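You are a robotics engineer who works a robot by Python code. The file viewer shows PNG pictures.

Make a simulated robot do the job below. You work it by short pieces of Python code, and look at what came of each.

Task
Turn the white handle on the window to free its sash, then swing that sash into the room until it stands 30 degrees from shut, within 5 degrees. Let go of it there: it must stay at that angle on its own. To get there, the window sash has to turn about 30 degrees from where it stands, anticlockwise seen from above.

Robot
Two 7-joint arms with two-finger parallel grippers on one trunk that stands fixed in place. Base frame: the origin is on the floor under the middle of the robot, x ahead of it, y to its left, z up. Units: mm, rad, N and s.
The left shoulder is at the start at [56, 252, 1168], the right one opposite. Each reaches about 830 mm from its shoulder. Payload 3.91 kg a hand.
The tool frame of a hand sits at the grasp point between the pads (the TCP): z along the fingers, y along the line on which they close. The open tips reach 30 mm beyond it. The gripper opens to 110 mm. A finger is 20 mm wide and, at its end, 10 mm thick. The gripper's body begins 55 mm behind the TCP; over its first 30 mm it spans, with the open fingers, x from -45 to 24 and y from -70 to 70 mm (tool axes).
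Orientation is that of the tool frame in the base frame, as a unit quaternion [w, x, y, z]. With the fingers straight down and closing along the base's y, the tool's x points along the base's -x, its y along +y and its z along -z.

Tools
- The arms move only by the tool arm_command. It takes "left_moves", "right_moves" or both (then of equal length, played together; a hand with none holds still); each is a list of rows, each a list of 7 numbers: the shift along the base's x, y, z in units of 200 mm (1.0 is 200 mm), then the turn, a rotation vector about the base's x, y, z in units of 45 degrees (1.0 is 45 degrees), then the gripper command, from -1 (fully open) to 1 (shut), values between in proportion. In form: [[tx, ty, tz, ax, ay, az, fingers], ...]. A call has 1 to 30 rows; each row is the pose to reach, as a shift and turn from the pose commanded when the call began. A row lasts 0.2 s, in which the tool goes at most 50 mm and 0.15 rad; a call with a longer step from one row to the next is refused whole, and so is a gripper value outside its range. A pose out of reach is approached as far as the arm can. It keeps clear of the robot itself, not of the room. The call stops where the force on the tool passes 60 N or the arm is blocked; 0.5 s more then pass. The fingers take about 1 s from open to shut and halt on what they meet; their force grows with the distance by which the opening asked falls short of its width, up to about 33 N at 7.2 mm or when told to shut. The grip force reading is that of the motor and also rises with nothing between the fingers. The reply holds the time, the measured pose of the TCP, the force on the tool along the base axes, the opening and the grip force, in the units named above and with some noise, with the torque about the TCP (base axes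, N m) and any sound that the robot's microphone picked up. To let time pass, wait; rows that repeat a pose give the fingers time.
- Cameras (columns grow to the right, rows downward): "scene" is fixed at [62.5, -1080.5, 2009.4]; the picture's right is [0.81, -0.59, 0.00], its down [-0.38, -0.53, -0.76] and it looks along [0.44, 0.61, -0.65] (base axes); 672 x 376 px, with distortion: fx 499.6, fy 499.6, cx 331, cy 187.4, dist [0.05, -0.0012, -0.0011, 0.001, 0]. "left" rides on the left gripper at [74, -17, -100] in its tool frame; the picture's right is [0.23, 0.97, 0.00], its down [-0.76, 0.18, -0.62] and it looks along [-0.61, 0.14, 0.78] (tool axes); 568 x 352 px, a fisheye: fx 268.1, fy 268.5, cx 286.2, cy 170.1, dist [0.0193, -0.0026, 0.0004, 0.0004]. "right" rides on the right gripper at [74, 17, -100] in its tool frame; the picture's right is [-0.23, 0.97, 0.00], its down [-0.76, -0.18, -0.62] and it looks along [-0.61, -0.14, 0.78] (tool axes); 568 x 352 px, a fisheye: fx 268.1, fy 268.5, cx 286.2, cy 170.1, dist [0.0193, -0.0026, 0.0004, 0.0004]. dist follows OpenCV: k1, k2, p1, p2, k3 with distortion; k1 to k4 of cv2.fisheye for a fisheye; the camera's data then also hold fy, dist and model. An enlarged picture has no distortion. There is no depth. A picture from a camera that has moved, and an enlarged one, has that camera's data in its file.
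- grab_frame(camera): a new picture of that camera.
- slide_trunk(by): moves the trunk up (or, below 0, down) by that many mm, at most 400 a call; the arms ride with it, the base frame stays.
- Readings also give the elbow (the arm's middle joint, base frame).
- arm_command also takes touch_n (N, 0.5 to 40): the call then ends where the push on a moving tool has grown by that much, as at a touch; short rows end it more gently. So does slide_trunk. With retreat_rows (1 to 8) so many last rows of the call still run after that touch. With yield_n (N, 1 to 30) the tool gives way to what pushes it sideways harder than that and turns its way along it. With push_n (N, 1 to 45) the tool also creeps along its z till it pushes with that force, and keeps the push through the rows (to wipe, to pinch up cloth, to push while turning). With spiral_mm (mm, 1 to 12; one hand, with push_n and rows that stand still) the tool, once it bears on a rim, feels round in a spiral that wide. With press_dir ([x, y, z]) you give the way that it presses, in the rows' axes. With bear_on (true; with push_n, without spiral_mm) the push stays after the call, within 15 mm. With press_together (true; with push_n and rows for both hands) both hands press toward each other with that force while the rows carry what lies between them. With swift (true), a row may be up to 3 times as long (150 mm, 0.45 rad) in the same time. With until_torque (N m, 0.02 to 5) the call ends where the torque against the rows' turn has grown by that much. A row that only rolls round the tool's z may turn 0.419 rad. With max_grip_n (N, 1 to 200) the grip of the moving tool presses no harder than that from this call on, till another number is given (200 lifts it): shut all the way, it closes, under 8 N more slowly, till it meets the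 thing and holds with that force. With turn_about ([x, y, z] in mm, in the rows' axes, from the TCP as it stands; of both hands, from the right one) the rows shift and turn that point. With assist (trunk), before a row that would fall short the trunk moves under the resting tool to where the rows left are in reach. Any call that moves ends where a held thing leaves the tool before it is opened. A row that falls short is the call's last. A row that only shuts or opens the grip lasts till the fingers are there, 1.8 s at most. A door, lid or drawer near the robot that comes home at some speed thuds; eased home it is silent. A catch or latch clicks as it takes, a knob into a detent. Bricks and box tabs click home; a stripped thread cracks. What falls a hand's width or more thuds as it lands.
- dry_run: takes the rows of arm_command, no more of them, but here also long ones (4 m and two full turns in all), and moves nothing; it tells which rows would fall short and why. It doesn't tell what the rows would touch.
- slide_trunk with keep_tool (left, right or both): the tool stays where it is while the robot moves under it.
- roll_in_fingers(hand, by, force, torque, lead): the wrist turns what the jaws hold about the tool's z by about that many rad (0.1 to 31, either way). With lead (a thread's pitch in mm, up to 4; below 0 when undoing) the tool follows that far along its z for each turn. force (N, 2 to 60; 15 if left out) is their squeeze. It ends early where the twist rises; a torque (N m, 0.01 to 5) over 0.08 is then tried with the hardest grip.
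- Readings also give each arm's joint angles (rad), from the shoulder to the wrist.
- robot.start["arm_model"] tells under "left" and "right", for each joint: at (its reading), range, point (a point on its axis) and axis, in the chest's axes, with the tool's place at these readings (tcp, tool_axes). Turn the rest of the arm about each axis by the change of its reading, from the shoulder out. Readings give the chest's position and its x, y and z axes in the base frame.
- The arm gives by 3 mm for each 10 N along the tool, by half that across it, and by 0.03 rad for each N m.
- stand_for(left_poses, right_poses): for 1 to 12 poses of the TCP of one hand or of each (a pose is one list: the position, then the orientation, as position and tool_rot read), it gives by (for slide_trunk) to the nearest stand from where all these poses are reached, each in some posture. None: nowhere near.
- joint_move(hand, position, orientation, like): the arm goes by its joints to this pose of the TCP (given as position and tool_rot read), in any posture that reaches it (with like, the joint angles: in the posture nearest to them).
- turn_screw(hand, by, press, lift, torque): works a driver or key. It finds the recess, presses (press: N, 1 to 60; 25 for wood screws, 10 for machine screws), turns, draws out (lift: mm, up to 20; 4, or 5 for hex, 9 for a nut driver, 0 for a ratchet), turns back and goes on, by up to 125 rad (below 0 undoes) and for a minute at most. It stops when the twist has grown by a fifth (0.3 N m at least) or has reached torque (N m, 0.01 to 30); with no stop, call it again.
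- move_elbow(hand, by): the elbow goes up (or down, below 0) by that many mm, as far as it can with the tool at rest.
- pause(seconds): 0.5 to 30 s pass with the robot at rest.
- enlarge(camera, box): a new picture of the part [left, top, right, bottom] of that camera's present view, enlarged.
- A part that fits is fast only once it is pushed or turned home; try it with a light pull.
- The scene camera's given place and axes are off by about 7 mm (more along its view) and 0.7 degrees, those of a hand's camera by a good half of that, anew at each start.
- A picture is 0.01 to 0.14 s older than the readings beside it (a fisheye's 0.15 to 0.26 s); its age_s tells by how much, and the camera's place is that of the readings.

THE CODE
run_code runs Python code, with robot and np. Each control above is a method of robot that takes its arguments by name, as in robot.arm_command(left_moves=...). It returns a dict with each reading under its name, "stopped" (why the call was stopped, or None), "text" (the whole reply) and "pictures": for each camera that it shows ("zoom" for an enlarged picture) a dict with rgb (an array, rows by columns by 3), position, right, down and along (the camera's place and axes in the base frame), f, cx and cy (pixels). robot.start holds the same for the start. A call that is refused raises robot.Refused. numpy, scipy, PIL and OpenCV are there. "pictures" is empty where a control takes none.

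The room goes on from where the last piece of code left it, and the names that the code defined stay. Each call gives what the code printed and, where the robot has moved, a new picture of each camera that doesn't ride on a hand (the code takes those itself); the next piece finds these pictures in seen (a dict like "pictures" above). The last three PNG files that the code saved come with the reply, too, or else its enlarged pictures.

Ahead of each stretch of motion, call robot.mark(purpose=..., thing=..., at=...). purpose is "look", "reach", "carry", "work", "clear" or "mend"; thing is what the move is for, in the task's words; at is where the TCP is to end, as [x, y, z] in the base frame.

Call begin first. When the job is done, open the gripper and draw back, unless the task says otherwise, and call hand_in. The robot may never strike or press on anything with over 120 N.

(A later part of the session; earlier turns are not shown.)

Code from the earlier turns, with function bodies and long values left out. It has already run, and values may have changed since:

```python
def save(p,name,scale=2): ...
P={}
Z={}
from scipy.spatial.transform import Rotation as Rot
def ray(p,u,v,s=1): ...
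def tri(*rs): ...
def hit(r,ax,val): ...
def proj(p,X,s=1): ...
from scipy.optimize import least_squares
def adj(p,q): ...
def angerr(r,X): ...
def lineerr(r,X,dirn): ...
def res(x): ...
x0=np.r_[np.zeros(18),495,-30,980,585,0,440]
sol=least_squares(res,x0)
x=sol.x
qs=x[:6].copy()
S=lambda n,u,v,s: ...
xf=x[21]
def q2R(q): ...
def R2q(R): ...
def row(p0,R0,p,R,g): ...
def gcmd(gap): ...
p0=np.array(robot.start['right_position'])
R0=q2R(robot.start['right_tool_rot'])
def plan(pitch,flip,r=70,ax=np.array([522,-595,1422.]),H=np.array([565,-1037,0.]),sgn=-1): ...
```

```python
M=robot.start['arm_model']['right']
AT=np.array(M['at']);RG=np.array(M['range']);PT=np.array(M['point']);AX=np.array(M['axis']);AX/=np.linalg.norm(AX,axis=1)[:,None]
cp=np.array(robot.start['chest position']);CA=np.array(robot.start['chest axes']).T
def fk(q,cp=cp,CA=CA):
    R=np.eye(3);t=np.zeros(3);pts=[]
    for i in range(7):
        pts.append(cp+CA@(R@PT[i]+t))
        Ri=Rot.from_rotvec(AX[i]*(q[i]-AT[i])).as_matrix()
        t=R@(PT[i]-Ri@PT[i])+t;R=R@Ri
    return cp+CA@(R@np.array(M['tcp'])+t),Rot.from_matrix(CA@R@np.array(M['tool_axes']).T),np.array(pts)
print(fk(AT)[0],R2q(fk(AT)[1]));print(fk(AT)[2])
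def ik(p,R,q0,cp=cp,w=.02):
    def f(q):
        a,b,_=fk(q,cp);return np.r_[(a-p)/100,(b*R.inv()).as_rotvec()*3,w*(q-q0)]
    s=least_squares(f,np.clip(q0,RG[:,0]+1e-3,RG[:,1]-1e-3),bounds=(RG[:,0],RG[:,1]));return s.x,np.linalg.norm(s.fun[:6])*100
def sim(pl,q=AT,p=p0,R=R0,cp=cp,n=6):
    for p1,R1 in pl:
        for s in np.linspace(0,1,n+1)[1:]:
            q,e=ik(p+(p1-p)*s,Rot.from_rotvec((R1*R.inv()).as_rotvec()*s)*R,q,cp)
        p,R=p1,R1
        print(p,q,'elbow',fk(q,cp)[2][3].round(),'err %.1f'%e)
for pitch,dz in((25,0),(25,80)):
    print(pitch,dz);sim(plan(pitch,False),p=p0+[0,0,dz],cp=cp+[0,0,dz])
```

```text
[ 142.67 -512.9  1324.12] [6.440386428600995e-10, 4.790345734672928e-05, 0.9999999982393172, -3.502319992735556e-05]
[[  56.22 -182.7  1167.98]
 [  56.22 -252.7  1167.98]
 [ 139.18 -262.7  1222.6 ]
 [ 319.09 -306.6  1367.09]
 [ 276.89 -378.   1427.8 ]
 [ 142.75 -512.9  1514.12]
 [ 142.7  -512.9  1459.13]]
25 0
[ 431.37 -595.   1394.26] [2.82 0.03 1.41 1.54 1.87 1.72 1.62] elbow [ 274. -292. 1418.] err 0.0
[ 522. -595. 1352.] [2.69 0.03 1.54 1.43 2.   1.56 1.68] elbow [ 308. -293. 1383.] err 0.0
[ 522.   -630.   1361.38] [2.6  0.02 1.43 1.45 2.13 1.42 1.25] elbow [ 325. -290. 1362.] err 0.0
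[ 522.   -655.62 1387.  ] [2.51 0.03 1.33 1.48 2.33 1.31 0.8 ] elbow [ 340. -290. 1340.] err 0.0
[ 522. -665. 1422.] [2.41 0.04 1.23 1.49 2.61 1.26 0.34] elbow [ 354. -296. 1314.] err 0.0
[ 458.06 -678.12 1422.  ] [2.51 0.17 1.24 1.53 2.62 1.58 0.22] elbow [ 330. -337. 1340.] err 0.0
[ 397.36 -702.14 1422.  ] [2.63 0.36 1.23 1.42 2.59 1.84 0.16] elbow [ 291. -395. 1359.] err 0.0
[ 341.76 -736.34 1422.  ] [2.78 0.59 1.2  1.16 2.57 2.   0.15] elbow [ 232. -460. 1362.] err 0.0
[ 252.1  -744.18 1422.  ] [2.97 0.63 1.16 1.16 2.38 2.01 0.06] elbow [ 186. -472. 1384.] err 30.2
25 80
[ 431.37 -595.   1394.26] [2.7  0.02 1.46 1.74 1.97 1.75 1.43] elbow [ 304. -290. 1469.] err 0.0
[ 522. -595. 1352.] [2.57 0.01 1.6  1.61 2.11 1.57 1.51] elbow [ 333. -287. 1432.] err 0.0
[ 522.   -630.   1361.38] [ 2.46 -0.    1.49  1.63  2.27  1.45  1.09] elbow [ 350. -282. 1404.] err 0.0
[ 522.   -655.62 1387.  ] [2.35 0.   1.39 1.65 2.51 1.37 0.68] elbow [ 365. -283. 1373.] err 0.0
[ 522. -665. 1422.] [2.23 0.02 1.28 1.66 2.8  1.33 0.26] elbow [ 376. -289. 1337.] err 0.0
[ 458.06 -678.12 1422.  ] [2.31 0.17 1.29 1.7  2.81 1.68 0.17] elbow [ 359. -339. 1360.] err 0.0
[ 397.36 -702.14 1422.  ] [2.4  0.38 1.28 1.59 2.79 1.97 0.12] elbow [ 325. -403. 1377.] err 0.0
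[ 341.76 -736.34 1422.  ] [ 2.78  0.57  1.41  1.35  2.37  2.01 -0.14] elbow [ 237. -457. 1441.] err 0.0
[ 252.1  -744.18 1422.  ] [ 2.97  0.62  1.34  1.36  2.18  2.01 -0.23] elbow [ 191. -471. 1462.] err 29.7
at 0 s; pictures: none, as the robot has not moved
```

```python
for pitch,dz in((32,0),(38,0)):
    print(pitch,dz);sim(plan(pitch,False,r=65),p=p0+[0,0,dz],cp=cp+[0,0,dz])
rng=np.random.default_rng(0)
pl=plan(30,False,r=65)
sols=[]
for i in range(40):
    q,e=ik(*pl[-2],rng.uniform(RG[:,0],RG[:,1]),w=.002)
    if e<.5: sols.append(q)
for q in sorted(sols,key=lambda q:q[0]): print(q,fk(q)[2][3].round())
```

```text
32 0
[ 437.2  -595.   1409.99] [2.83 0.05 1.38 1.38 1.77 1.73 1.74] elbow [ 271. -300. 1420.] err 0.0
[ 522. -595. 1357.] [2.69 0.05 1.5  1.32 1.89 1.58 1.78] elbow [ 307. -300. 1384.] err 0.0
[ 522.   -627.5  1365.71] [2.59 0.01 1.39 1.4  2.   1.4  1.35] elbow [ 326. -284. 1363.] err 0.0
[ 522.   -651.29 1389.5 ] [ 2.49 -0.02  1.3   1.48  2.23  1.23  0.89] elbow [ 344. -274. 1337.] err 0.0
[ 522. -660. 1422.] [ 2.36 -0.02  1.2   1.54  2.57  1.14  0.4 ] elbow [ 362. -275. 1302.] err 0.0
[ 457.19 -673.19 1422.  ] [2.47 0.1  1.21 1.61 2.61 1.49 0.25] elbow [ 342. -313. 1331.] err 0.0
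[ 395.65 -697.44 1422.  ] [2.59 0.28 1.21 1.54 2.59 1.76 0.17] elbow [ 306. -372. 1356.] err 0.0
[ 339.26 -732.01 1422.  ] [2.74 0.51 1.18 1.31 2.56 1.95 0.14] elbow [ 250. -439. 1366.] err 0.0
[ 249.32 -728.87 1422.  ] [ 2.97  0.52  1.16  1.38  2.3   2.01 -0.02] elbow [ 199. -441. 1404.] err 13.5
38 0
[ 443.2  -595.   1418.57] [2.83 0.08 1.36 1.24 1.69 1.75 1.83] elbow [ 269. -310. 1419.] err 0.0
[ 522. -595. 1357.] [2.68 0.08 1.47 1.23 1.8  1.61 1.85] elbow [ 306. -308. 1383.] err 0.0
[ 522.   -627.5  1365.71] [2.59 0.   1.36 1.35 1.9  1.38 1.43] elbow [ 327. -282. 1362.] err 0.0
[ 522.   -651.29 1389.5 ] [ 2.47 -0.05  1.27  1.46  2.13  1.16  0.97] elbow [ 347. -265. 1333.] err 0.0
[ 522. -660. 1422.] [ 2.32 -0.05  1.16  1.55  2.52  1.04  0.48] elbow [ 367. -264. 1291.] err 0.0
[ 457.19 -673.19 1422.  ] [2.43 0.06 1.18 1.65 2.59 1.39 0.3 ] elbow [ 350. -299. 1321.] err 0.0
[ 395.65 -697.44 1422.  ] [2.56 0.23 1.18 1.6  2.59 1.69 0.19] elbow [ 317. -356. 1350.] err 0.0
[ 339.26 -732.01 1422.  ] [2.7  0.46 1.17 1.4  2.56 1.89 0.14] elbow [ 265. -424. 1365.] err 0.0
[ 250.14 -719.48 1422.  ] [ 2.93  0.46  1.13  1.51  2.3   2.01 -0.03] elbow [ 213. -424. 1409.] err 0.0
[-1.15  1.37  2.51  1.27 -1.15  1.05  1.1 ] [   8. -583. 1192.]
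[-0.31  1.47  1.88  1.27  1.76 -1.21 -1.99] [  46. -587. 1170.]
[-0.25  1.47  1.84  1.27 -1.39  1.21  1.15] [  47. -587. 1169.]
[-0.12  1.47  1.73  1.27 -1.41  1.23  1.15] [  51. -587. 1168.]
[ 0.06  1.48  1.57  1.27 -1.43  1.25  1.16] [  56. -587. 1166.]
[ 0.25  1.47  1.41  1.27  1.68 -1.27 -1.98] [  61. -587. 1165.]
[ 0.34  1.47  1.33  1.27 -1.47  1.28  1.16] [  63. -587. 1164.]
[ 0.55  1.46  1.16  1.27 -1.5   1.3   1.16] [  69. -587. 1162.]
[ 0.57  1.46  1.14  1.27  1.64 -1.3  -1.98] [  70. -587. 1162.]
[ 0.62  1.46  1.09  1.27 -1.51  1.31  1.16] [  72. -586. 1161.]
[ 0.64  2.57 -1.08  1.27  1.17  1.07 -0.13] [  11. -456. 1429.]
[ 0.7   2.54 -1.04  1.27  1.07  1.01 -0.09] [  -2. -463. 1421.]
[ 0.93  1.44  0.85  1.27  1.56 -1.36 -1.98] [  85. -585. 1158.]
[ 0.96  2.39 -0.83  1.27 -2.57 -0.81 -3.  ] [ -45. -497. 1372.]
[ 1.03  2.34 -0.78  1.27 -2.73 -0.77 -2.91] [ -52. -507. 1356.]
[ 1.09  2.3  -0.75  1.27 -2.86 -0.75 -2.83] [ -55. -515. 1343.]
[ 1.22  1.39  0.67  1.27  1.47 -1.43 -1.98] [ 103. -583. 1155.]
[ 1.25  2.17 -0.65  1.27 -0.13  0.74  0.57] [ -58. -537. 1302.]
[ 1.46  1.31  0.56  1.27 -1.79  1.53  1.14] [ 129. -579. 1155.]
[ 1.53  1.28  0.55  1.27  1.3  -1.57 -2.01] [ 140. -576. 1156.]
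[ 1.53  1.97 -0.55  1.27 -0.7   0.85  0.9 ] [ -37. -565. 1242.]
[ 1.64  1.91 -0.54  1.27 -0.85  0.9   0.98] [ -26. -571. 1225.]
[ 1.99  0.98  0.64  1.27 -2.36  1.89  0.94] [ 226. -540. 1193.]
[ 2.11  1.74 -0.7   1.27 -1.2   1.09  1.11] [  16. -584. 1186.]
[ 2.18  0.84  0.75  1.27 -2.68  2.01  0.77] [ 255. -514. 1230.]
[ 2.18  0.84  0.75  1.27  0.46 -2.01 -2.37] [ 255. -514. 1230.]
[ 2.77  1.67 -1.2   1.27 -1.37  1.2   1.15] [  44. -587. 1171.]
[2.91 0.48 1.32 1.27 2.31 1.87 0.01] [ 219. -432. 1398.]
[ 2.97  0.47  1.37  1.27  2.23  1.82 -0.03] [ 208. -429. 1407.]
[ 2.97  0.47  1.37  1.27  2.23  1.82 -0.03] [ 208. -429. 1407.]
at 0 s; pictures: none, as the robot has not moved
```

```python
for pitch,dz,flip in((15,0,False),(20,0,False),(15,0,True)):
    pl=plan(pitch,flip,r=65)
    for g in ([1.0,.7,.0,1.5,0,-1.5,-2.5],[1.6,.4,.6,1.5,0,-1.5,-2.],[2.0,.2,1.0,1.5,2.4,1.7,1.]):
        g=np.array(g)
        if flip: g[6]+=np.pi*(1 if g[6]<0 else -1)
        q,e=ik(*pl[0],g,cp=cp+[0,0,dz])
        print(pitch,dz,flip,q,e);sim(pl[1:],q=q,p=pl[0][0],R=pl[0][1],cp=cp+[0,0,dz],n=3)
```

```text
15 0 False [ 1.74  0.8   0.47  1.69  0.77 -2.01 -0.26] 0.0710400176473713
[ 522. -595. 1357.] [ 1.69  0.71  0.39  1.53  0.67 -1.76 -0.33] elbow [ 299. -478. 1123.] err 0.0
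[ 522.   -627.5  1365.71] [ 1.65  0.83  0.29  1.5   0.7  -1.6  -0.77] elbow [ 271. -505. 1124.] err 0.0
[ 522.   -651.29 1389.5 ] [ 1.64  0.94  0.19  1.46  0.73 -1.41 -1.2 ] elbow [ 248. -524. 1132.] err 0.0
[ 522. -660. 1422.] [ 1.67  1.01  0.09  1.43  0.79 -1.23 -1.65] elbow [ 231. -536. 1142.] err 0.0
[ 457.19 -673.19 1422.  ] [ 1.59  1.1   0.3   1.43  1.07 -1.37 -1.81] elbow [ 200. -553. 1139.] err 0.0
[ 395.65 -697.44 1422.  ] [ 1.63  1.18  0.41  1.29  1.29 -1.54 -1.99] elbow [ 175. -565. 1154.] err 0.0
[ 339.26 -732.01 1422.  ] [ 1.94  1.29  0.24  0.97  1.44 -1.72 -2.2 ] elbow [ 144. -574. 1193.] err 0.0
[ 252.33 -755.3  1422.  ] [ 2.26  1.4   0.06  0.85  1.42 -1.88 -2.25] elbow [ 102. -581. 1212.] err 0.0
15 0 False [ 1.74  0.8   0.47  1.69  0.77 -2.01 -0.26] 0.07407699888010974
[ 522. -595. 1357.] [ 1.69  0.71  0.39  1.53  0.67 -1.76 -0.33] elbow [ 299. -478. 1123.] err 0.0
[ 522.   -627.5  1365.71] [ 1.65  0.83  0.29  1.5   0.7  -1.6  -0.77] elbow [ 271. -505. 1124.] err 0.0
[ 522.   -651.29 1389.5 ] [ 1.64  0.94  0.19  1.46  0.73 -1.41 -1.2 ] elbow [ 248. -524. 1132.] err 0.0
[ 522. -660. 1422.] [ 1.67  1.01  0.09  1.43  0.79 -1.23 -1.65] elbow [ 231. -536. 1142.] err 0.0
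[ 457.19 -673.19 1422.  ] [ 1.59  1.1   0.3   1.43  1.07 -1.37 -1.81] elbow [ 200. -553. 1139.] err 0.0
[ 395.65 -697.44 1422.  ] [ 1.63  1.18  0.41  1.29  1.29 -1.54 -1.99] elbow [ 175. -565. 1154.] err 0.0
[ 339.26 -732.01 1422.  ] [ 1.94  1.29  0.24  0.97  1.44 -1.72 -2.2 ] elbow [ 144. -574. 1193.] err 0.0
[ 252.33 -755.3  1422.  ] [ 2.26  1.4   0.06  0.85  1.42 -1.88 -2.25] elbow [ 102. -581. 1212.] err 0.0
15 0 False [2.54 0.09 1.19 1.69 2.34 1.99 1.69] 0.01147152996190598
[ 522. -595. 1357.] [2.44 0.05 1.3  1.53 2.45 1.75 1.77] elbow [ 349. -298. 1322.] err 0.0
[ 522.   -627.5  1365.71] [2.34 0.11 1.18 1.5  2.59 1.68 1.36] elbow [ 359. -317. 1294.] err 0.0
[ 522.   -651.29 1389.5 ] [2.26 0.18 1.07 1.46 2.76 1.6  0.97] elbow [ 363. -337. 1270.] err 0.0
[ 522. -660. 1422.] [2.27 0.19 1.05 1.44 2.86 1.51 0.48] elbow [ 361. -341. 1273.] err 0.0
[ 457.19 -673.19 1422.  ] [2.39 0.31 1.11 1.44 2.86 1.8  0.37] elbow [ 334. -379. 1304.] err 0.0
[ 395.65 -697.44 1422.  ] [2.57 0.47 1.15 1.29 2.79 2.01 0.27] elbow [ 286. -429. 1335.] err 0.0
[ 339.26 -732.01 1422.  ] [2.96 0.65 1.34 0.97 2.33 2.01 0.08] elbow [ 189. -478. 1376.] err 0.0
[ 252.33 -755.3  1422.  ] [2.97 0.96 0.88 0.58 2.86 2.01 0.35] elbow [ 135. -539. 1321.] err 40.9
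20 0 False [ 1.79  0.89  0.33  1.61  0.84 -2.01 -0.2 ] 0.07285735928800938
[ 522. -595. 1357.] [ 1.72  0.8   0.27  1.48  0.75 -1.77 -0.26] elbow [ 283. -496. 1136.] err 0.0
[ 522.   -627.5  1365.71] [ 1.68  0.91  0.16  1.48  0.73 -1.61 -0.68] elbow [ 255. -519. 1136.] err 0.0
[ 522.   -651.29 1389.5 ] [ 1.66  1.01  0.06  1.48  0.72 -1.4  -1.09] elbow [ 232. -535. 1140.] err 0.0
[ 522. -660. 1422.] [ 1.66  1.09 -0.03  1.48  0.74 -1.18 -1.5 ] elbow [ 214. -547. 1146.] err 0.0
[ 457.19 -673.19 1422.  ] [ 1.5   1.18  0.24  1.5   1.05 -1.27 -1.69] elbow [ 176. -563. 1138.] err 0.0
[ 395.65 -697.44 1422.  ] [ 1.49  1.23  0.44  1.37  1.29 -1.44 -1.91] elbow [ 157. -570. 1145.] err 0.0
[ 339.26 -732.01 1422.  ] [ 1.69  1.35  0.33  1.08  1.52 -1.59 -2.13] elbow [ 125. -580. 1177.] err 0.0
[ 250.63 -747.64 1422.  ] [ 1.68  1.45  0.5   1.04  1.51 -1.77 -2.14] elbow [  90. -585. 1185.] err 0.0
20 0 False [ 1.79  0.89  0.33  1.61  0.84 -2.01 -0.2 ] 0.07554178317116583
[ 522. -595. 1357.] [ 1.72  0.8   0.27  1.48  0.75 -1.77 -0.26] elbow [ 283. -496. 1136.] err 0.0
[ 522.   -627.5  1365.71] [ 1.68  0.91  0.16  1.48  0.73 -1.61 -0.68] elbow [ 255. -519. 1136.] err 0.0
[ 522.   -651.29 1389.5 ] [ 1.66  1.01  0.06  1.48  0.72 -1.4  -1.09] elbow [ 232. -535. 1140.] err 0.0
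[ 522. -660. 1422.] [ 1.66  1.09 -0.03  1.48  0.74 -1.18 -1.5 ] elbow [ 214. -547. 1146.] err 0.0
[ 457.19 -673.19 1422.  ] [ 1.5   1.18  0.24  1.5   1.05 -1.27 -1.69] elbow [ 176. -563. 1138.] err 0.0
[ 395.65 -697.44 1422.  ] [ 1.49  1.23  0.44  1.37  1.29 -1.44 -1.91] elbow [ 157. -570. 1145.] err 0.0
[ 339.26 -732.01 1422.  ] [ 1.69  1.35  0.33  1.08  1.52 -1.59 -2.13] elbow [ 125. -580. 1177.] err 0.0
[ 250.63 -747.64 1422.  ] [ 1.68  1.45  0.5   1.04  1.51 -1.77 -2.14] elbow [  90. -585. 1185.] err 0.0
20 0 False [2.54 0.11 1.14 1.61 2.28 2.   1.74] 0.01318234216357284
[ 522. -595. 1357.] [2.43 0.07 1.25 1.48 2.39 1.77 1.82] elbow [ 349. -304. 1320.] err 0.0
[ 522.   -627.5  1365.71] [2.33 0.11 1.13 1.48 2.52 1.67 1.42] elbow [ 360. -316. 1291.] err 0.0
[ 522.   -651.29 1389.5 ] [2.24 0.16 1.02 1.48 2.71 1.56 1.02] elbow [ 367. -331. 1264.] err 0.0
[ 522. -660. 1422.] [2.21 0.18 0.99 1.48 2.86 1.45 0.55] elbow [ 368. -335. 1257.] err 0.0
[ 457.19 -673.19 1422.  ] [2.35 0.28 1.07 1.5  2.86 1.74 0.4 ] elbow [ 343. -369. 1294.] err 0.0
[ 395.65 -697.44 1422.  ] [2.49 0.45 1.09 1.37 2.86 1.98 0.33] elbow [ 301. -422. 1319.] err 0.0
[ 339.26 -732.01 1422.  ] [2.88 0.6  1.27 1.08 2.43 2.01 0.1 ] elbow [ 210. -466. 1374.] err 0.0
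[ 250.63 -747.64 1422.  ] [2.97 0.76 1.11 0.92 2.51 2.01 0.17] elbow [ 169. -501. 1361.] err 43.9
15 0 True [ 2.52  0.1   1.17  1.69 -0.77 -2.01  1.71] 0.054858363222993874
[ 522. -595. 1357.] [ 2.42  0.06  1.28  1.53 -0.66 -1.77  1.79] elbow [ 352. -300. 1316.] err 0.0
[ 522.   -627.5  1365.71] [ 2.32  0.12  1.16  1.5  -0.53 -1.69  1.39] elbow [ 361. -320. 1287.] err 0.0
[ 522.   -651.29 1389.5 ] [ 2.24  0.19  1.05  1.46 -0.35 -1.61  1.  ] elbow [ 364. -340. 1264.] err 0.0
[ 522. -660. 1422.] [ 2.17  0.25  0.93  1.43 -0.16 -1.53  0.6 ] elbow [ 363. -359. 1245.] err 0.0
[ 457.19 -673.19 1422.  ] [ 2.27  0.38  0.98  1.43 -0.08 -1.83  0.52] elbow [ 340. -399. 1268.] err 0.0
[ 395.65 -697.44 1422.  ] [ 2.57  0.47  1.15  1.29 -0.35 -2.01  0.27] elbow [ 286. -429. 1334.] err 0.1
[ 339.26 -732.01 1422.  ] [ 2.96  0.65  1.34  0.97 -0.81 -2.01  0.09] elbow [ 189. -478. 1376.] err 0.0
[ 252.33 -755.3  1422.  ] [ 2.35  1.28  0.26  0.85  1.13 -2.01  0.85] elbow [ 129. -573. 1227.] err 0.1
15 0 True [ 2.52  0.1   1.17  1.69 -0.77 -2.01  1.71] 0.04080894394883537
[ 522. -595. 1357.] [ 2.42  0.06  1.28  1.53 -0.66 -1.77  1.79] elbow [ 352. -300. 1316.] err 0.0
[ 522.   -627.5  1365.71] [ 2.32  0.12  1.16  1.5  -0.53 -1.69  1.39] elbow [ 361. -320. 1287.] err 0.0
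[ 522.   -651.29 1389.5 ] [ 2.24  0.19  1.05  1.46 -0.35 -1.61  1.  ] elbow [ 364. -340. 1264.] err 0.0
[ 522. -660. 1422.] [ 2.17  0.25  0.93  1.43 -0.16 -1.53  0.6 ] elbow [ 363. -359. 1245.] err 0.0
[ 457.19 -673.19 1422.  ] [ 2.27  0.38  0.98  1.43 -0.08 -1.83  0.52] elbow [ 340. -399. 1268.] err 0.0
[ 395.65 -697.44 1422.  ] [ 2.57  0.47  1.15  1.29 -0.35 -2.01  0.27] elbow [ 286. -429. 1334.] err 0.1
[ 339.26 -732.01 1422.  ] [ 2.96  0.65  1.34  0.97 -0.81 -2.01  0.09] elbow [ 189. -478. 1376.] err 0.0
[ 252.33 -755.3  1422.  ] [ 2.35  1.28  0.26  0.85  1.13 -2.01  0.85] elbow [ 129. -573. 1227.] err 0.1
15 0 True [ 2.54  0.09  1.19  1.69  2.34  1.99 -1.45] 0.011469417174537063
[ 522. -595. 1357.] [ 2.44  0.05  1.3   1.53  2.45  1.75 -1.37] elbow [ 349. -298. 1322.] err 0.0
[ 522.   -627.5  1365.71] [ 2.34  0.11  1.18  1.5   2.59  1.68 -1.78] elbow [ 359. -317. 1294.] err 0.0
[ 522.   -651.29 1389.5 ] [ 2.26  0.18  1.07  1.46  2.76  1.6  -2.17] elbow [ 363. -337. 1270.] err 0.0
[ 522. -660. 1422.] [ 2.27  0.19  1.05  1.44  2.86  1.51 -2.66] elbow [ 361. -341. 1273.] err 0.0
[ 457.19 -673.19 1422.  ] [ 2.39  0.31  1.11  1.43  2.86  1.8  -2.77] elbow [ 334. -379. 1304.] err 0.0
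[ 395.65 -697.44 1422.  ] [ 2.57  0.47  1.15  1.29  2.79  2.01 -2.87] elbow [ 286. -429. 1335.] err 0.0
[ 339.26 -732.01 1422.  ] [ 2.93  0.68  1.3   0.92  2.41  2.01 -3.  ] elbow [ 191. -484. 1368.] err 6.6
[ 252.33 -755.3  1422.  ] [ 2.97  0.96  0.88  0.58  2.86  2.01 -2.8 ] elbow [ 135. -539. 1321.] err 40.9
at 0 s; pictures: none, as the robot has not moved
```

```python
pl=plan(32,False,r=65)
H=np.array([565,-1037,0.])
p1,R1=pl[4]
T=Rot.from_euler('z',33,degrees=True);pe,Re=H+T.apply(p1-H),T*R1
ext=pl[:-1]+[(pe,Re),(pe+[-80,45,0],Rot.from_euler('z',-10,degrees=True)*Re)]
d=robot.dry_run(right_moves=[row(p0,R0,p,R,0) for p,R in ext]);print(d['text'])
def ease(n): return (1-np.cos(np.pi*np.arange(1,n+1)/n))/2
def line(pa,Ra,pb,Rb,n,ga,gb):
    rv=(Rb*Ra.inv()).as_rotvec()
    return [row(pa,Ra,pa+(pb-pa)*s,Rot.from_rotvec(rv*s)*Ra,ga+(gb-ga)*s) for s in ease(n)]
def show(r):
    print('\n'.join(l for l in r['text'].split('\n') if not l.startswith('left_')))
if 'would fall short' not in d['text']:
    pc,Rc=pl[0]
    robot.mark(purpose='reach',thing='white handle on the window',at=[float(v) for v in pc])
    r=robot.arm_command(right_moves=line(p0,R0,pc,Rc,12,-1,gcmd(64)));show(r)
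    P['r1']=robot.grab_frame(camera='right')['pictures']['right'];save(P['r1'],'r1.png')
```

```text
every row is in reach
time_s: 2.9
right_position: [436.4, -594.1, 1408.7]
right_tool_rot: [0.485, 0.001, 0.875, 0.0]
right_contact_force: [-1.0, 0.8, 0.0]
right_torque: [-0.04, -0.01, -0.01]
right_finger_gap: 64.1
right_grip_force: 0.0
right_joint angles: [2.815, 0.056, 1.358, 1.382, 1.796, 1.752, 1.744]
right_elbow: [270.4, -300.8, 1417.6]
right joints allow a turn about the tool's z of: [1.222, -4.712]
trunk travel left (down, up): [-429.0, 86.0]
chest position: [38.0, -0.7, 1175.7]
chest axes: [[0.9158, 0.0, -0.4015], [0.0, 1.0, 0.0], [0.4015, 0.0, 0.9158]]
at 3 s; pictures: scene, r1.png
```

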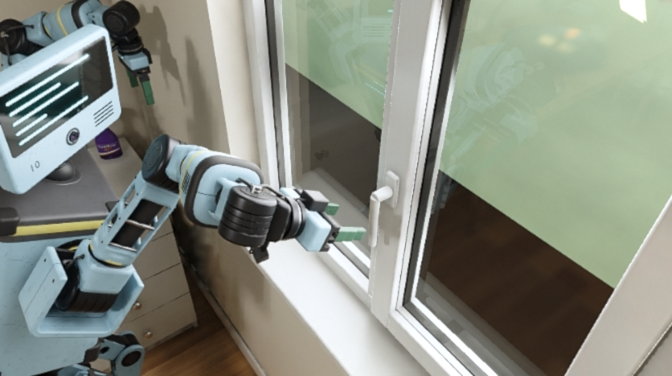

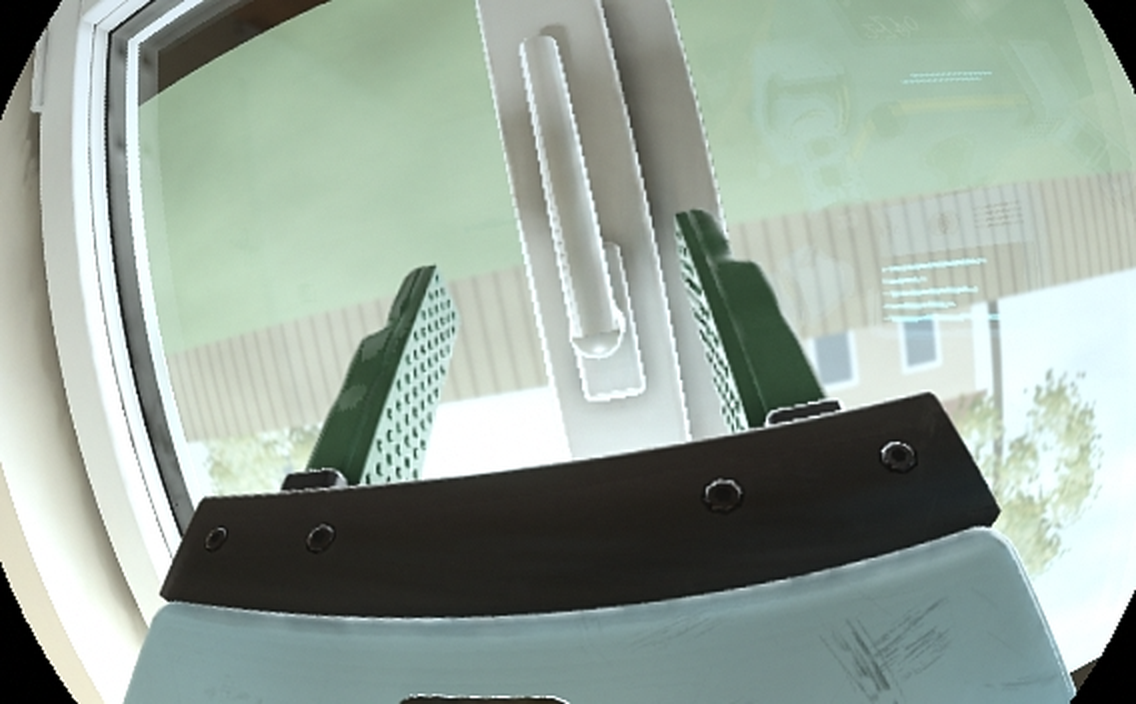

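```python
r1=r
for n,(c,box) in dict(rh=('right',[190,5,390,215]),rhi=('right',[5,5,85,75]),sh=('scene',[300,165,420,265])).items():
    p=robot.enlarge(camera=c,box=box)['pictures']['zoom']; Z[n]=p
    print(n,p['rgb'].shape,p['f'])
    save(p,'z'+n+'.png',2)
```

```text
rh (568, 568, 3) 617.8
rhi (568, 568, 3) 336.7
sh (378, 672, 3) 1887.9
at 3 s; pictures: zrh.png, zrhi.png, zsh.png
```

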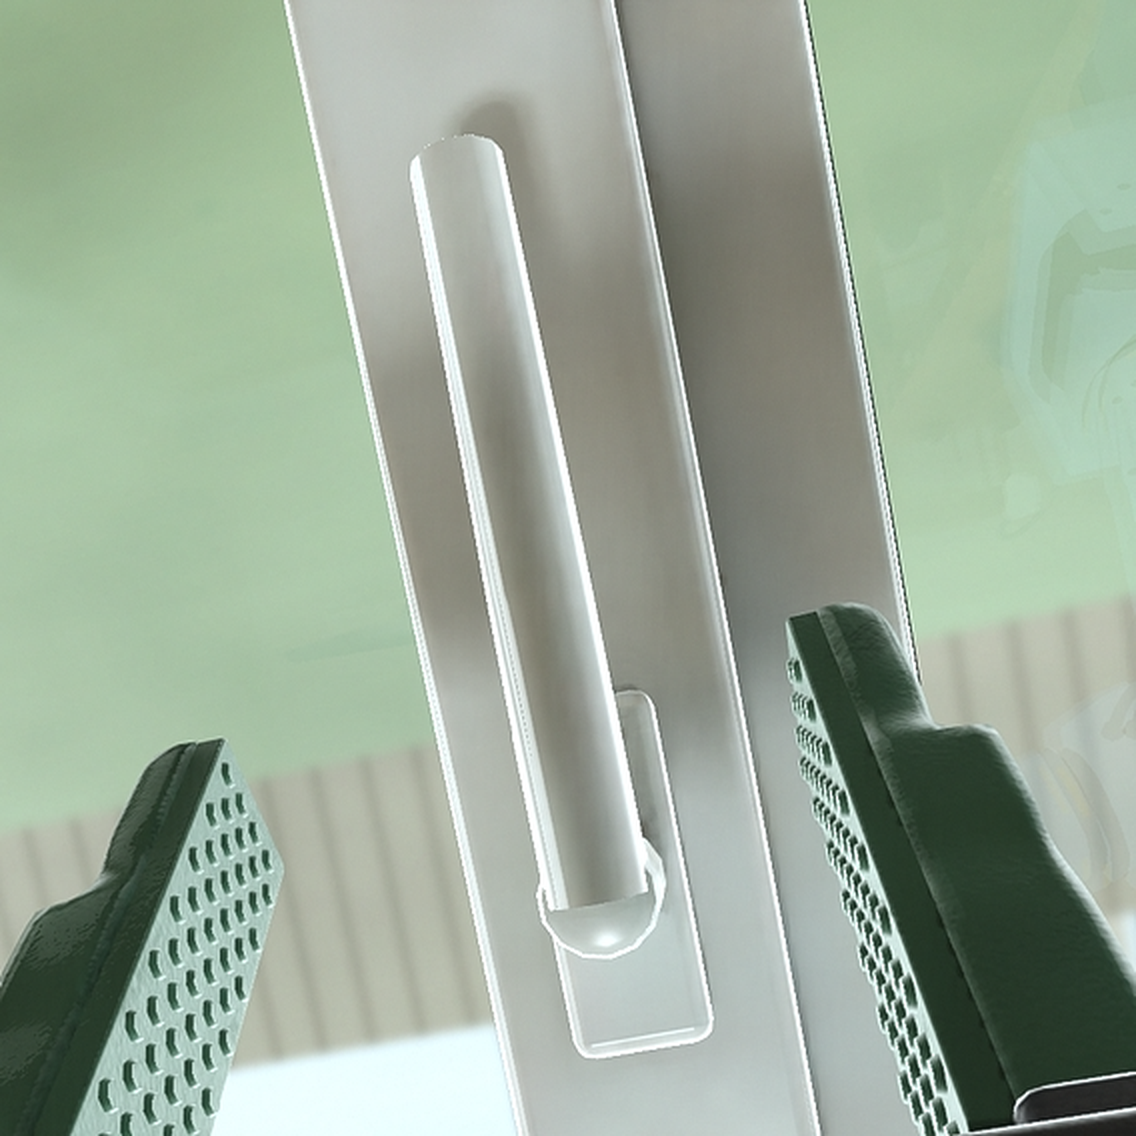

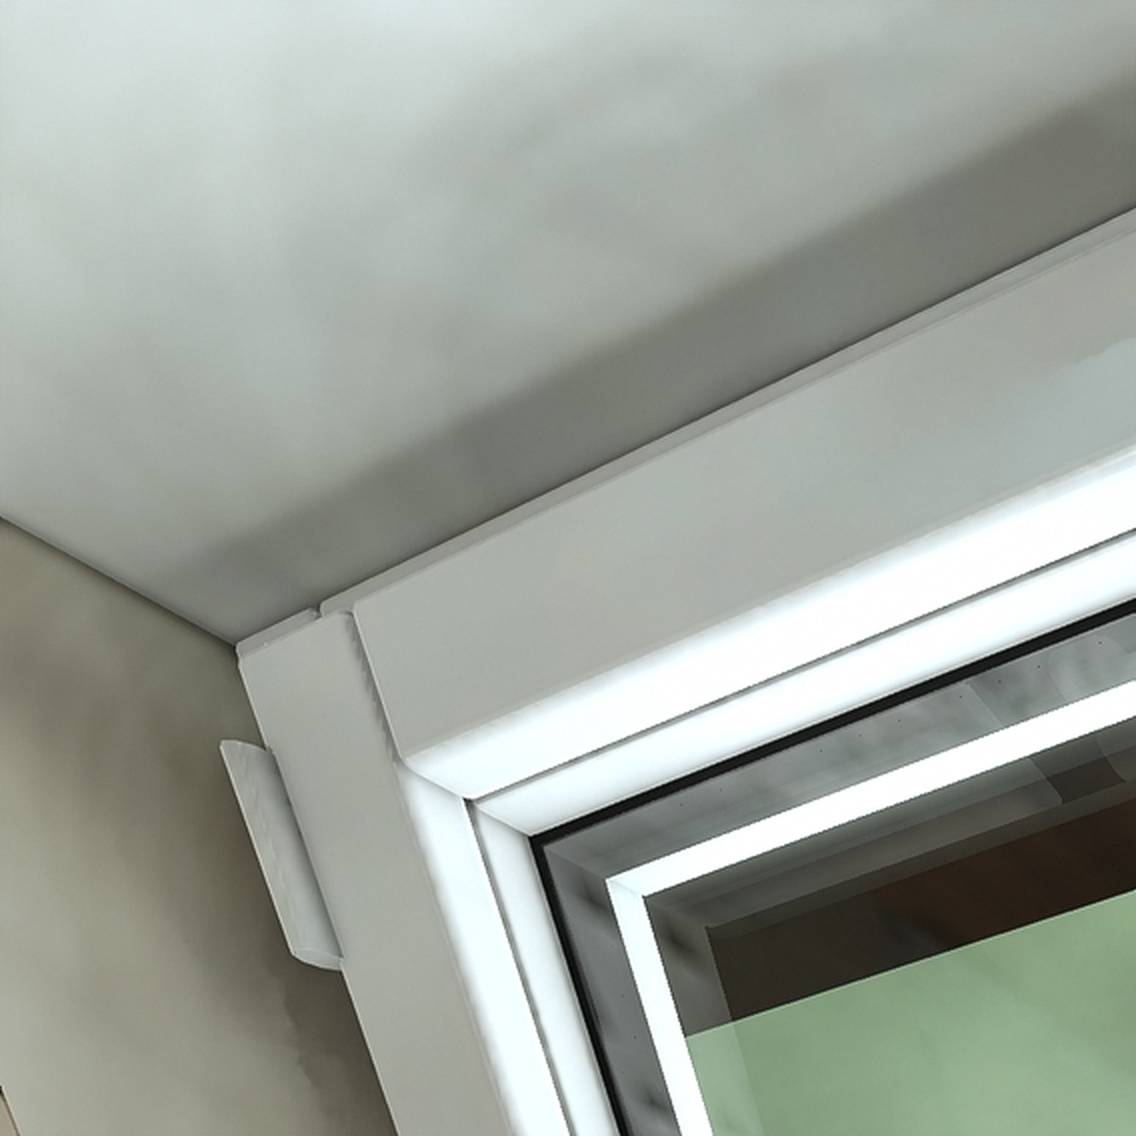

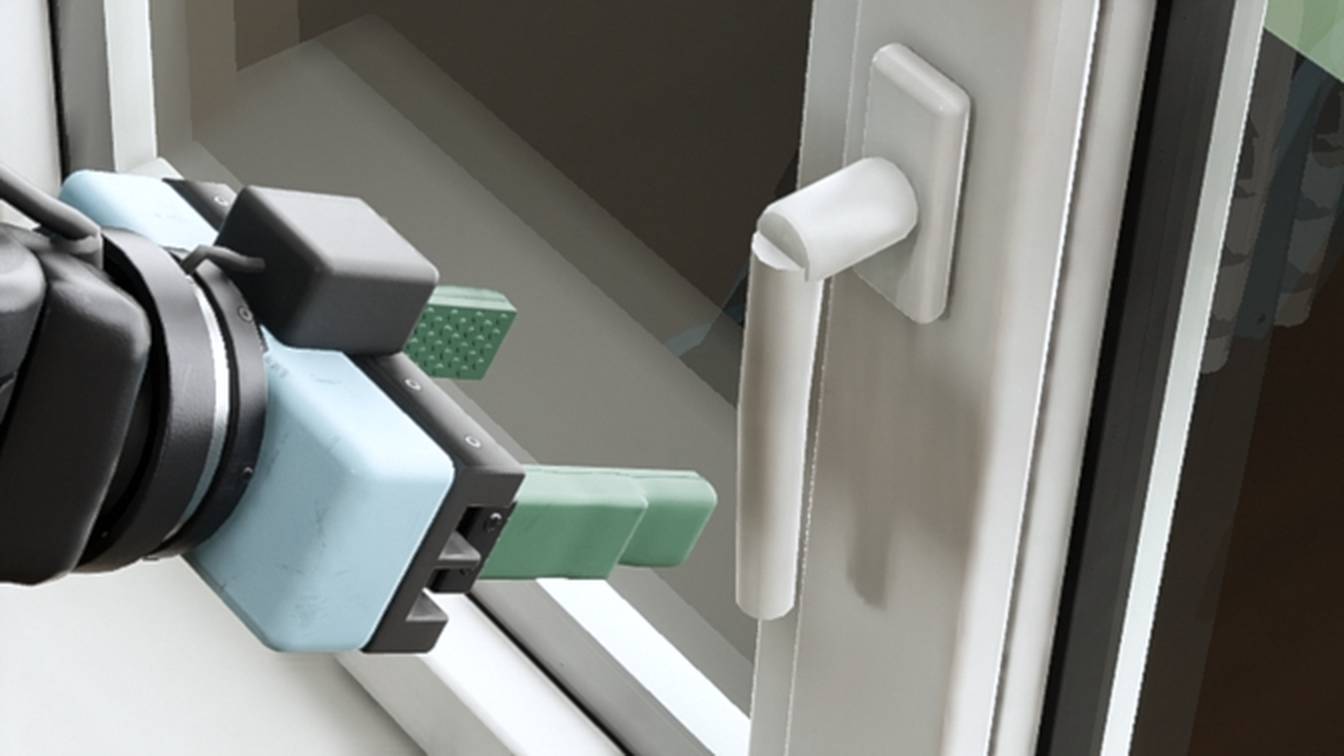

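```python
pm=np.array(r1['right_position']);Rm=q2R(r1['right_tool_rot'])
tips=[pm+Rm.apply([a,b,30]) for a,b in((10,32),(-10,32),(10,-32),(-10,-32))]
print('hand',proj(Z['rh'],tips,2));print('scene',proj(adj(Z['sh'],qs),tips,2))
Hc=lambda n,u,v:ray(Z[n],u,v,2)
print('neck tip',tri(Hc('rh',599,900),S('sh',783,243,2)))
print('lever end',tri(Hc('rh',457,158),S('sh',764,603,2)))
print('rose top',tri(Hc('rh',648,1046),S('sh',912,84,2)))
print('rose +y edge',hit(Hc('rh',655,700),0,558),hit(Hc('rh',714,1025),0,558),'-y',hit(Hc('rh',577,1045),0,558),'bot',hit(Hc('rh',632,689),0,558))
print('stile',hit(Hc('rh',284,0),0,570),hit(Hc('rh',520,1130),0,570),hit(Hc('rh',614,0),0,570),hit(Hc('rh',818,1130),0,570))
print('frame corner',hit(Hc('rhi',237,646),2,980.5))
for xx in (560,565,570):
    print(xx,'sash corner',hit(Hc('rhi',241,660),0,xx),hit(Hc('rhi',353,610),0,xx),'hinge',hit(Hc('rhi',320,958),0,xx),hit(Hc('rhi',244,747),0,xx))
```

```text
hand [[798.45 589.37]
 [815.36 741.09]
 [259.02 705.72]
 [316.22 839.96]]
scene [[473.62 398.73]
 [510.64 329.  ]
 [640.11 557.9 ]
 [680.04 486.15]]
neck tip (array([ 522.26, -595.74, 1422.12]), [1.8, 1.8])
lever end (array([ 525.21, -596.25, 1298.33]), [1.1, 1.1])
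rose top (array([ 557.35, -596.2 , 1455.53]), [0.4, 0.4])
rose +y edge [ 558.   -582.38 1387.9 ] [ 558.   -582.73 1453.44] -y [ 558.   -610.73 1452.81] bot [ 558.   -586.37 1384.92]
stile [ 570.   -628.99 1238.38] [ 570.   -628.27 1471.76] [ 570.   -565.8  1255.55] [ 570.   -565.71 1481.89]
frame corner [  587.31 -1077.33   980.5 ]
560 sash corner [  560.   -1027.93  1027.26] [ 560.   -968.03 1028.44] hinge [  560.   -1039.73  1137.98] [  560.   -1041.04  1055.56]
565 sash corner [  565.   -1037.05  1019.71] [ 565.   -975.94 1020.92] hinge [  565.   -1049.09  1132.67] [  565.   -1050.43  1048.59]
570 sash corner [  570.   -1046.18  1012.17] [ 570.   -983.86 1013.39] hinge [  570.   -1058.45  1127.36] [  570.   -1059.82  1041.61]
at 3 s; pictures: none, as the robot has not moved
```

```python
def adjT(p,q,Rt,Rt0=R0):
    D=Rt*Rt0.inv(); return adj(p,np.r_[D.apply(q[:3]),D.apply(q[3:])])
def res2(x):
    o=[res(x[:24])]
    qs,qr=x[0:6],x[12:18]
    N,E,T=x[24:27],x[27:30],x[30:33];hw,tz,yr=x[33:36]
    S=lambda n,u,v,s=2:ray(adj(Z[n],qs),u,v,s)
    Hc=lambda n,u,v:ray(adjT(Z[n],qr,Rm),u,v,2)
    t=lambda a,b:pm+Rm.apply([a,b*hw,tz])
    o+=[[(hw-33)/1,(tz-30)/1]]
    o+=[angerr(Hc('rh',787,616),t(10,1))/5,angerr(Hc('rh',223,739),t(10,-1))/5,angerr(Hc('rh',286,871),t(-10,-1))/5]
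    o+=[angerr(S('sh',480,380),t(10,1))/.8,angerr(S('sh',517,311),t(-10,1))/.8]
    o+=[angerr(Hc('rh',599,900),N)/3,angerr(S('sh',783,243),N),angerr(Hc('rh',457,158),E)/6,angerr(S('sh',764,603),E)/2,angerr(Hc('rh',648,1046),T)/4,angerr(S('sh',912,84),T)/2]
    o+=[[(N[1]-T[1])/.7,(N[1]-E[1])/1.5]]
    xw,yl,zs,xf,yaw,xs=x[18:24]
    o+=[angerr(Hc('rhi',237,646),np.array([xf-np.sin(yaw)*(yr-yl),yr,zs]))/2.5]
    return np.concatenate(o)
s2=least_squares(res2,np.r_[x,522,-596,1422,525,-596,1298,557,-596,1455,33,30,-1077]);y=s2.x
print(y[:6],y[12:18],y[18:24],np.degrees(y[22]));print(y[24:]);print(s2.fun)
qs=y[:6].copy();qr=y[12:18].copy()
Hc=lambda n,u,v:ray(adjT(Z[n],qr,Rm),u,v,2)
for xx in (560,563,566,569,572):
    print(xx,'sash corner',hit(Hc('rhi',241,660),0,xx),'hinge',hit(Hc('rhi',320,958),0,xx),'scene edge',hit(S('hs',1180,752,2),0,xx)[1].round(),hit(S('b',333,318,1.5),0,xx),hit(Hc('rh',614,0),0,xx)[1].round(1))
print('lever front',[hit(S('sh',u,v,2),1,y[25]) for u,v in((760,258),(745,420),(745,610))])
print('lever mid',[hit(S('sh',u,v,2),1,y[25]) for u,v in((784,300),(773,420),(764,600))])
```

```text
[ 0.25  2.54 -6.99  0.21 -0.68 -0.43] [-1.99  3.45 -1.48  0.08  0.08 -0.24] [499.21 -29.99 980.03 586.33  -0.   439.36] -0.19030658777890413
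[  520.44  -593.55  1418.14   524.08  -593.44  1294.9    555.41  -593.59
  1451.65    33.58    30.02 -1066.7 ]
[ 0.05  0.51 -1.4   0.41 -1.36 -0.85 -0.85 -0.01 -0.59  0.39  1.13 -0.8
 -0.66  1.15 -0.49  0.26  0.26 -0.8  -0.77  0.8   0.48  0.22  0.02  0.14
 -0.45  0.1  -0.02  0.16 -0.18 -0.12  0.06 -0.01  0.03  0.09  0.32  0.42
 -0.24  0.41  0.29 -0.11 -0.17 -0.31 -0.16  0.07 -0.51  0.25  0.2  -0.36
  0.45  0.35  0.07 -0.48  0.39  0.19 -0.18  0.06 -0.09  0.58  0.02  0.01
 -0.04  0.05 -0.06 -0.08 -0.31 -0.11 -0.31  0.09  0.42 -0.53 -0.18  0.06
 -0.25 -0.18  0.07  0.34 -0.38  0.64 -0.25  0.29  0.06 -0.12  0.15 -0.16
  0.13 -0.01 -0.07 -0.26  0.24 -0.63  0.22 -0.37  0.06 -0.07 -0.12 -0.21
  0.18]
560 sash corner [  560.   -1024.54  1021.36] hinge [  560.   -1036.59  1132.52] scene edge -1038.0 [ 560.   -570.5  1025.99] -562.4
563 sash corner [  563.   -1030.02  1016.79] hinge [  563.   -1042.22  1129.3 ] scene edge -1037.0 [ 563.   -567.44 1020.1 ] -562.3
566 sash corner [  566.   -1035.5   1012.22] hinge [  566.   -1047.85  1126.07] scene edge -1037.0 [ 566.   -564.38 1014.21] -562.2
569 sash corner [  569.   -1040.98  1007.64] hinge [  569.   -1053.47  1122.85] scene edge -1037.0 [ 569.   -561.32 1008.31] -562.0
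572 sash corner [  572.   -1046.46  1003.07] hinge [  572.   -1059.1   1119.63] scene edge -1037.0 [ 572.   -558.26 1002.42] -561.9
lever front [array([ 513.06, -593.55, 1418.09]), array([ 512.4 , -593.55, 1366.01]), array([ 517.62, -593.55, 1295.85])]
lever mid [array([ 521.86, -593.55, 1400.17]), array([ 521.65, -593.55, 1360.75]), array([ 523.93, -593.55, 1295.59])]
at 3 s; pictures: none, as the robot has not moved
```

```python
ax=np.array([521.,-593.8,1418.5]);H=np.array([561,-1037,0.])
pg=ax+[0,0,-65]
robot.mark(purpose='reach',thing='white handle on the window',at=[float(v) for v in pg])
rows=line(pm,Rm,pg,Rm,7,gcmd(64),gcmd(44))
rows.append(rows[-1][:6]+[1.0])
r=robot.arm_command(right_moves=rows);show(r)
r2=r
P['r2']=robot.grab_frame(camera='right')['pictures']['right'];save(P['r2'],'r2.png')
Z['sh2']=robot.enlarge(camera='scene',box=[300,165,420,265])['pictures']['zoom'];save(Z['sh2'],'sh2.png',1.5)
```

```text
time_s: 5.5
right_position: [522.5, -594.2, 1353.9]
right_tool_rot: [0.485, 0.001, 0.875, 0.0]
right_contact_force: [0.2, -0.8, 0.2]
right_torque: [-0.01, 0.04, 0.0]
right_finger_gap: 16.6
right_grip_force: 33.1
right_joint angles: [2.67, 0.052, 1.477, 1.326, 1.915, 1.597, 1.784]
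right_elbow: [310.0, -298.1, 1380.5]
right joints allow a turn about the tool's z of: [1.222, -5.061]
trunk travel left (down, up): [-429.0, 86.0]
chest position: [38.0, -0.9, 1175.7]
chest axes: [[0.9159, 0.0001, -0.4015], [0.0, 1.0, 0.0002], [0.4015, -0.0002, 0.9159]]
at 5 s; pictures: scene, r2.png, sh2.png
```

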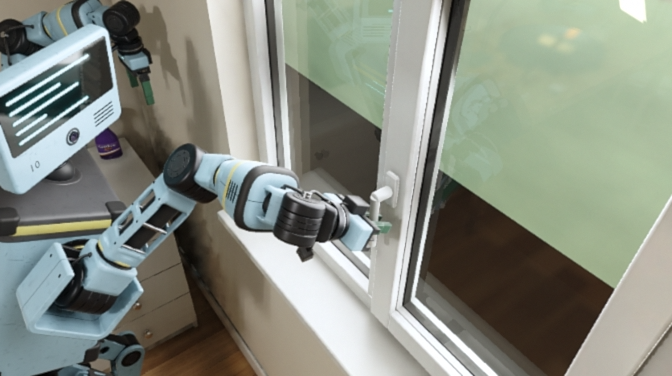

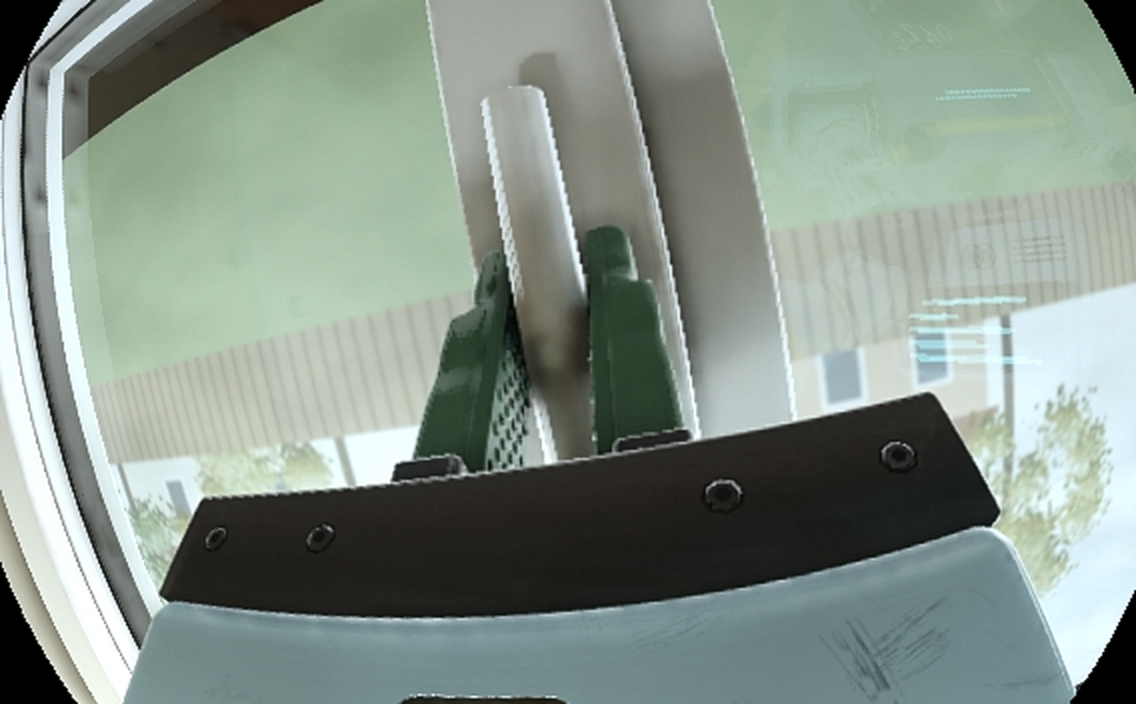

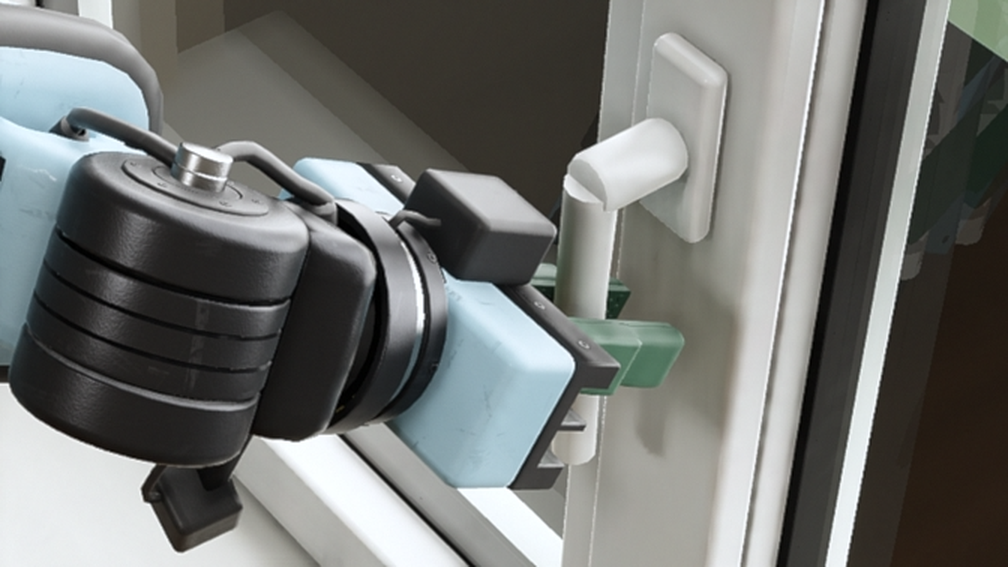

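```python
pm2=np.array(r2['right_position']);Rm2=q2R(r2['right_tool_rot'])
ax=np.array([pm2[0],-594.2,1418.5])
T=Rot.from_euler('x',-90,degrees=True)
robot.mark(purpose='work',thing='white handle on the window',at=[float(v) for v in ax+T.apply(pm2-ax)])
rows=[[0,0,0,-a/45,0,0,1.0] for a in np.linspace(0,90,21)[1:].tolist()]
r=robot.arm_command(right_moves=rows,turn_about=[float(v) for v in ax-pm2],touch_n=30);show(r)
r3=r
P['r3']=robot.grab_frame(camera='right')['pictures']['right'];save(P['r3'],'r3.png')
Z['sh3']=robot.enlarge(camera='scene',box=[320,155,440,255])['pictures']['zoom'];save(Z['sh3'],'sh3.png',1.5)
```

```text
time_s: 7.1
right_position: [520.6, -600.2, 1356.4]
right_tool_rot: [0.482, -0.058, 0.869, -0.09]
right_contact_force: [-1.2, 1.3, 5.7]
right_torque: [0.67, -0.07, -0.04]
right_finger_gap: 18.8
right_grip_force: 32.8
right_joint angles: [2.632, 0.021, 1.435, 1.372, 1.948, 1.534, 1.597]
right_elbow: [316.3, -289.1, 1371.4]
right joints allow a turn about the tool's z of: [1.396, -5.061]
trunk travel left (down, up): [-428.0, 86.0]
chest position: [36.0, 2.7, 1174.8]
chest axes: [[0.916, -0.0004, -0.4011], [0.0, 1.0, -0.0009], [0.4011, 0.0008, 0.916]]
stopped in row 6 (right hand): the force on the tool changed by as much as was asked; the commanded pose now lies on the row's line, as far along as the tool got
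at 7 s; pictures: scene, r3.png, sh3.png
```

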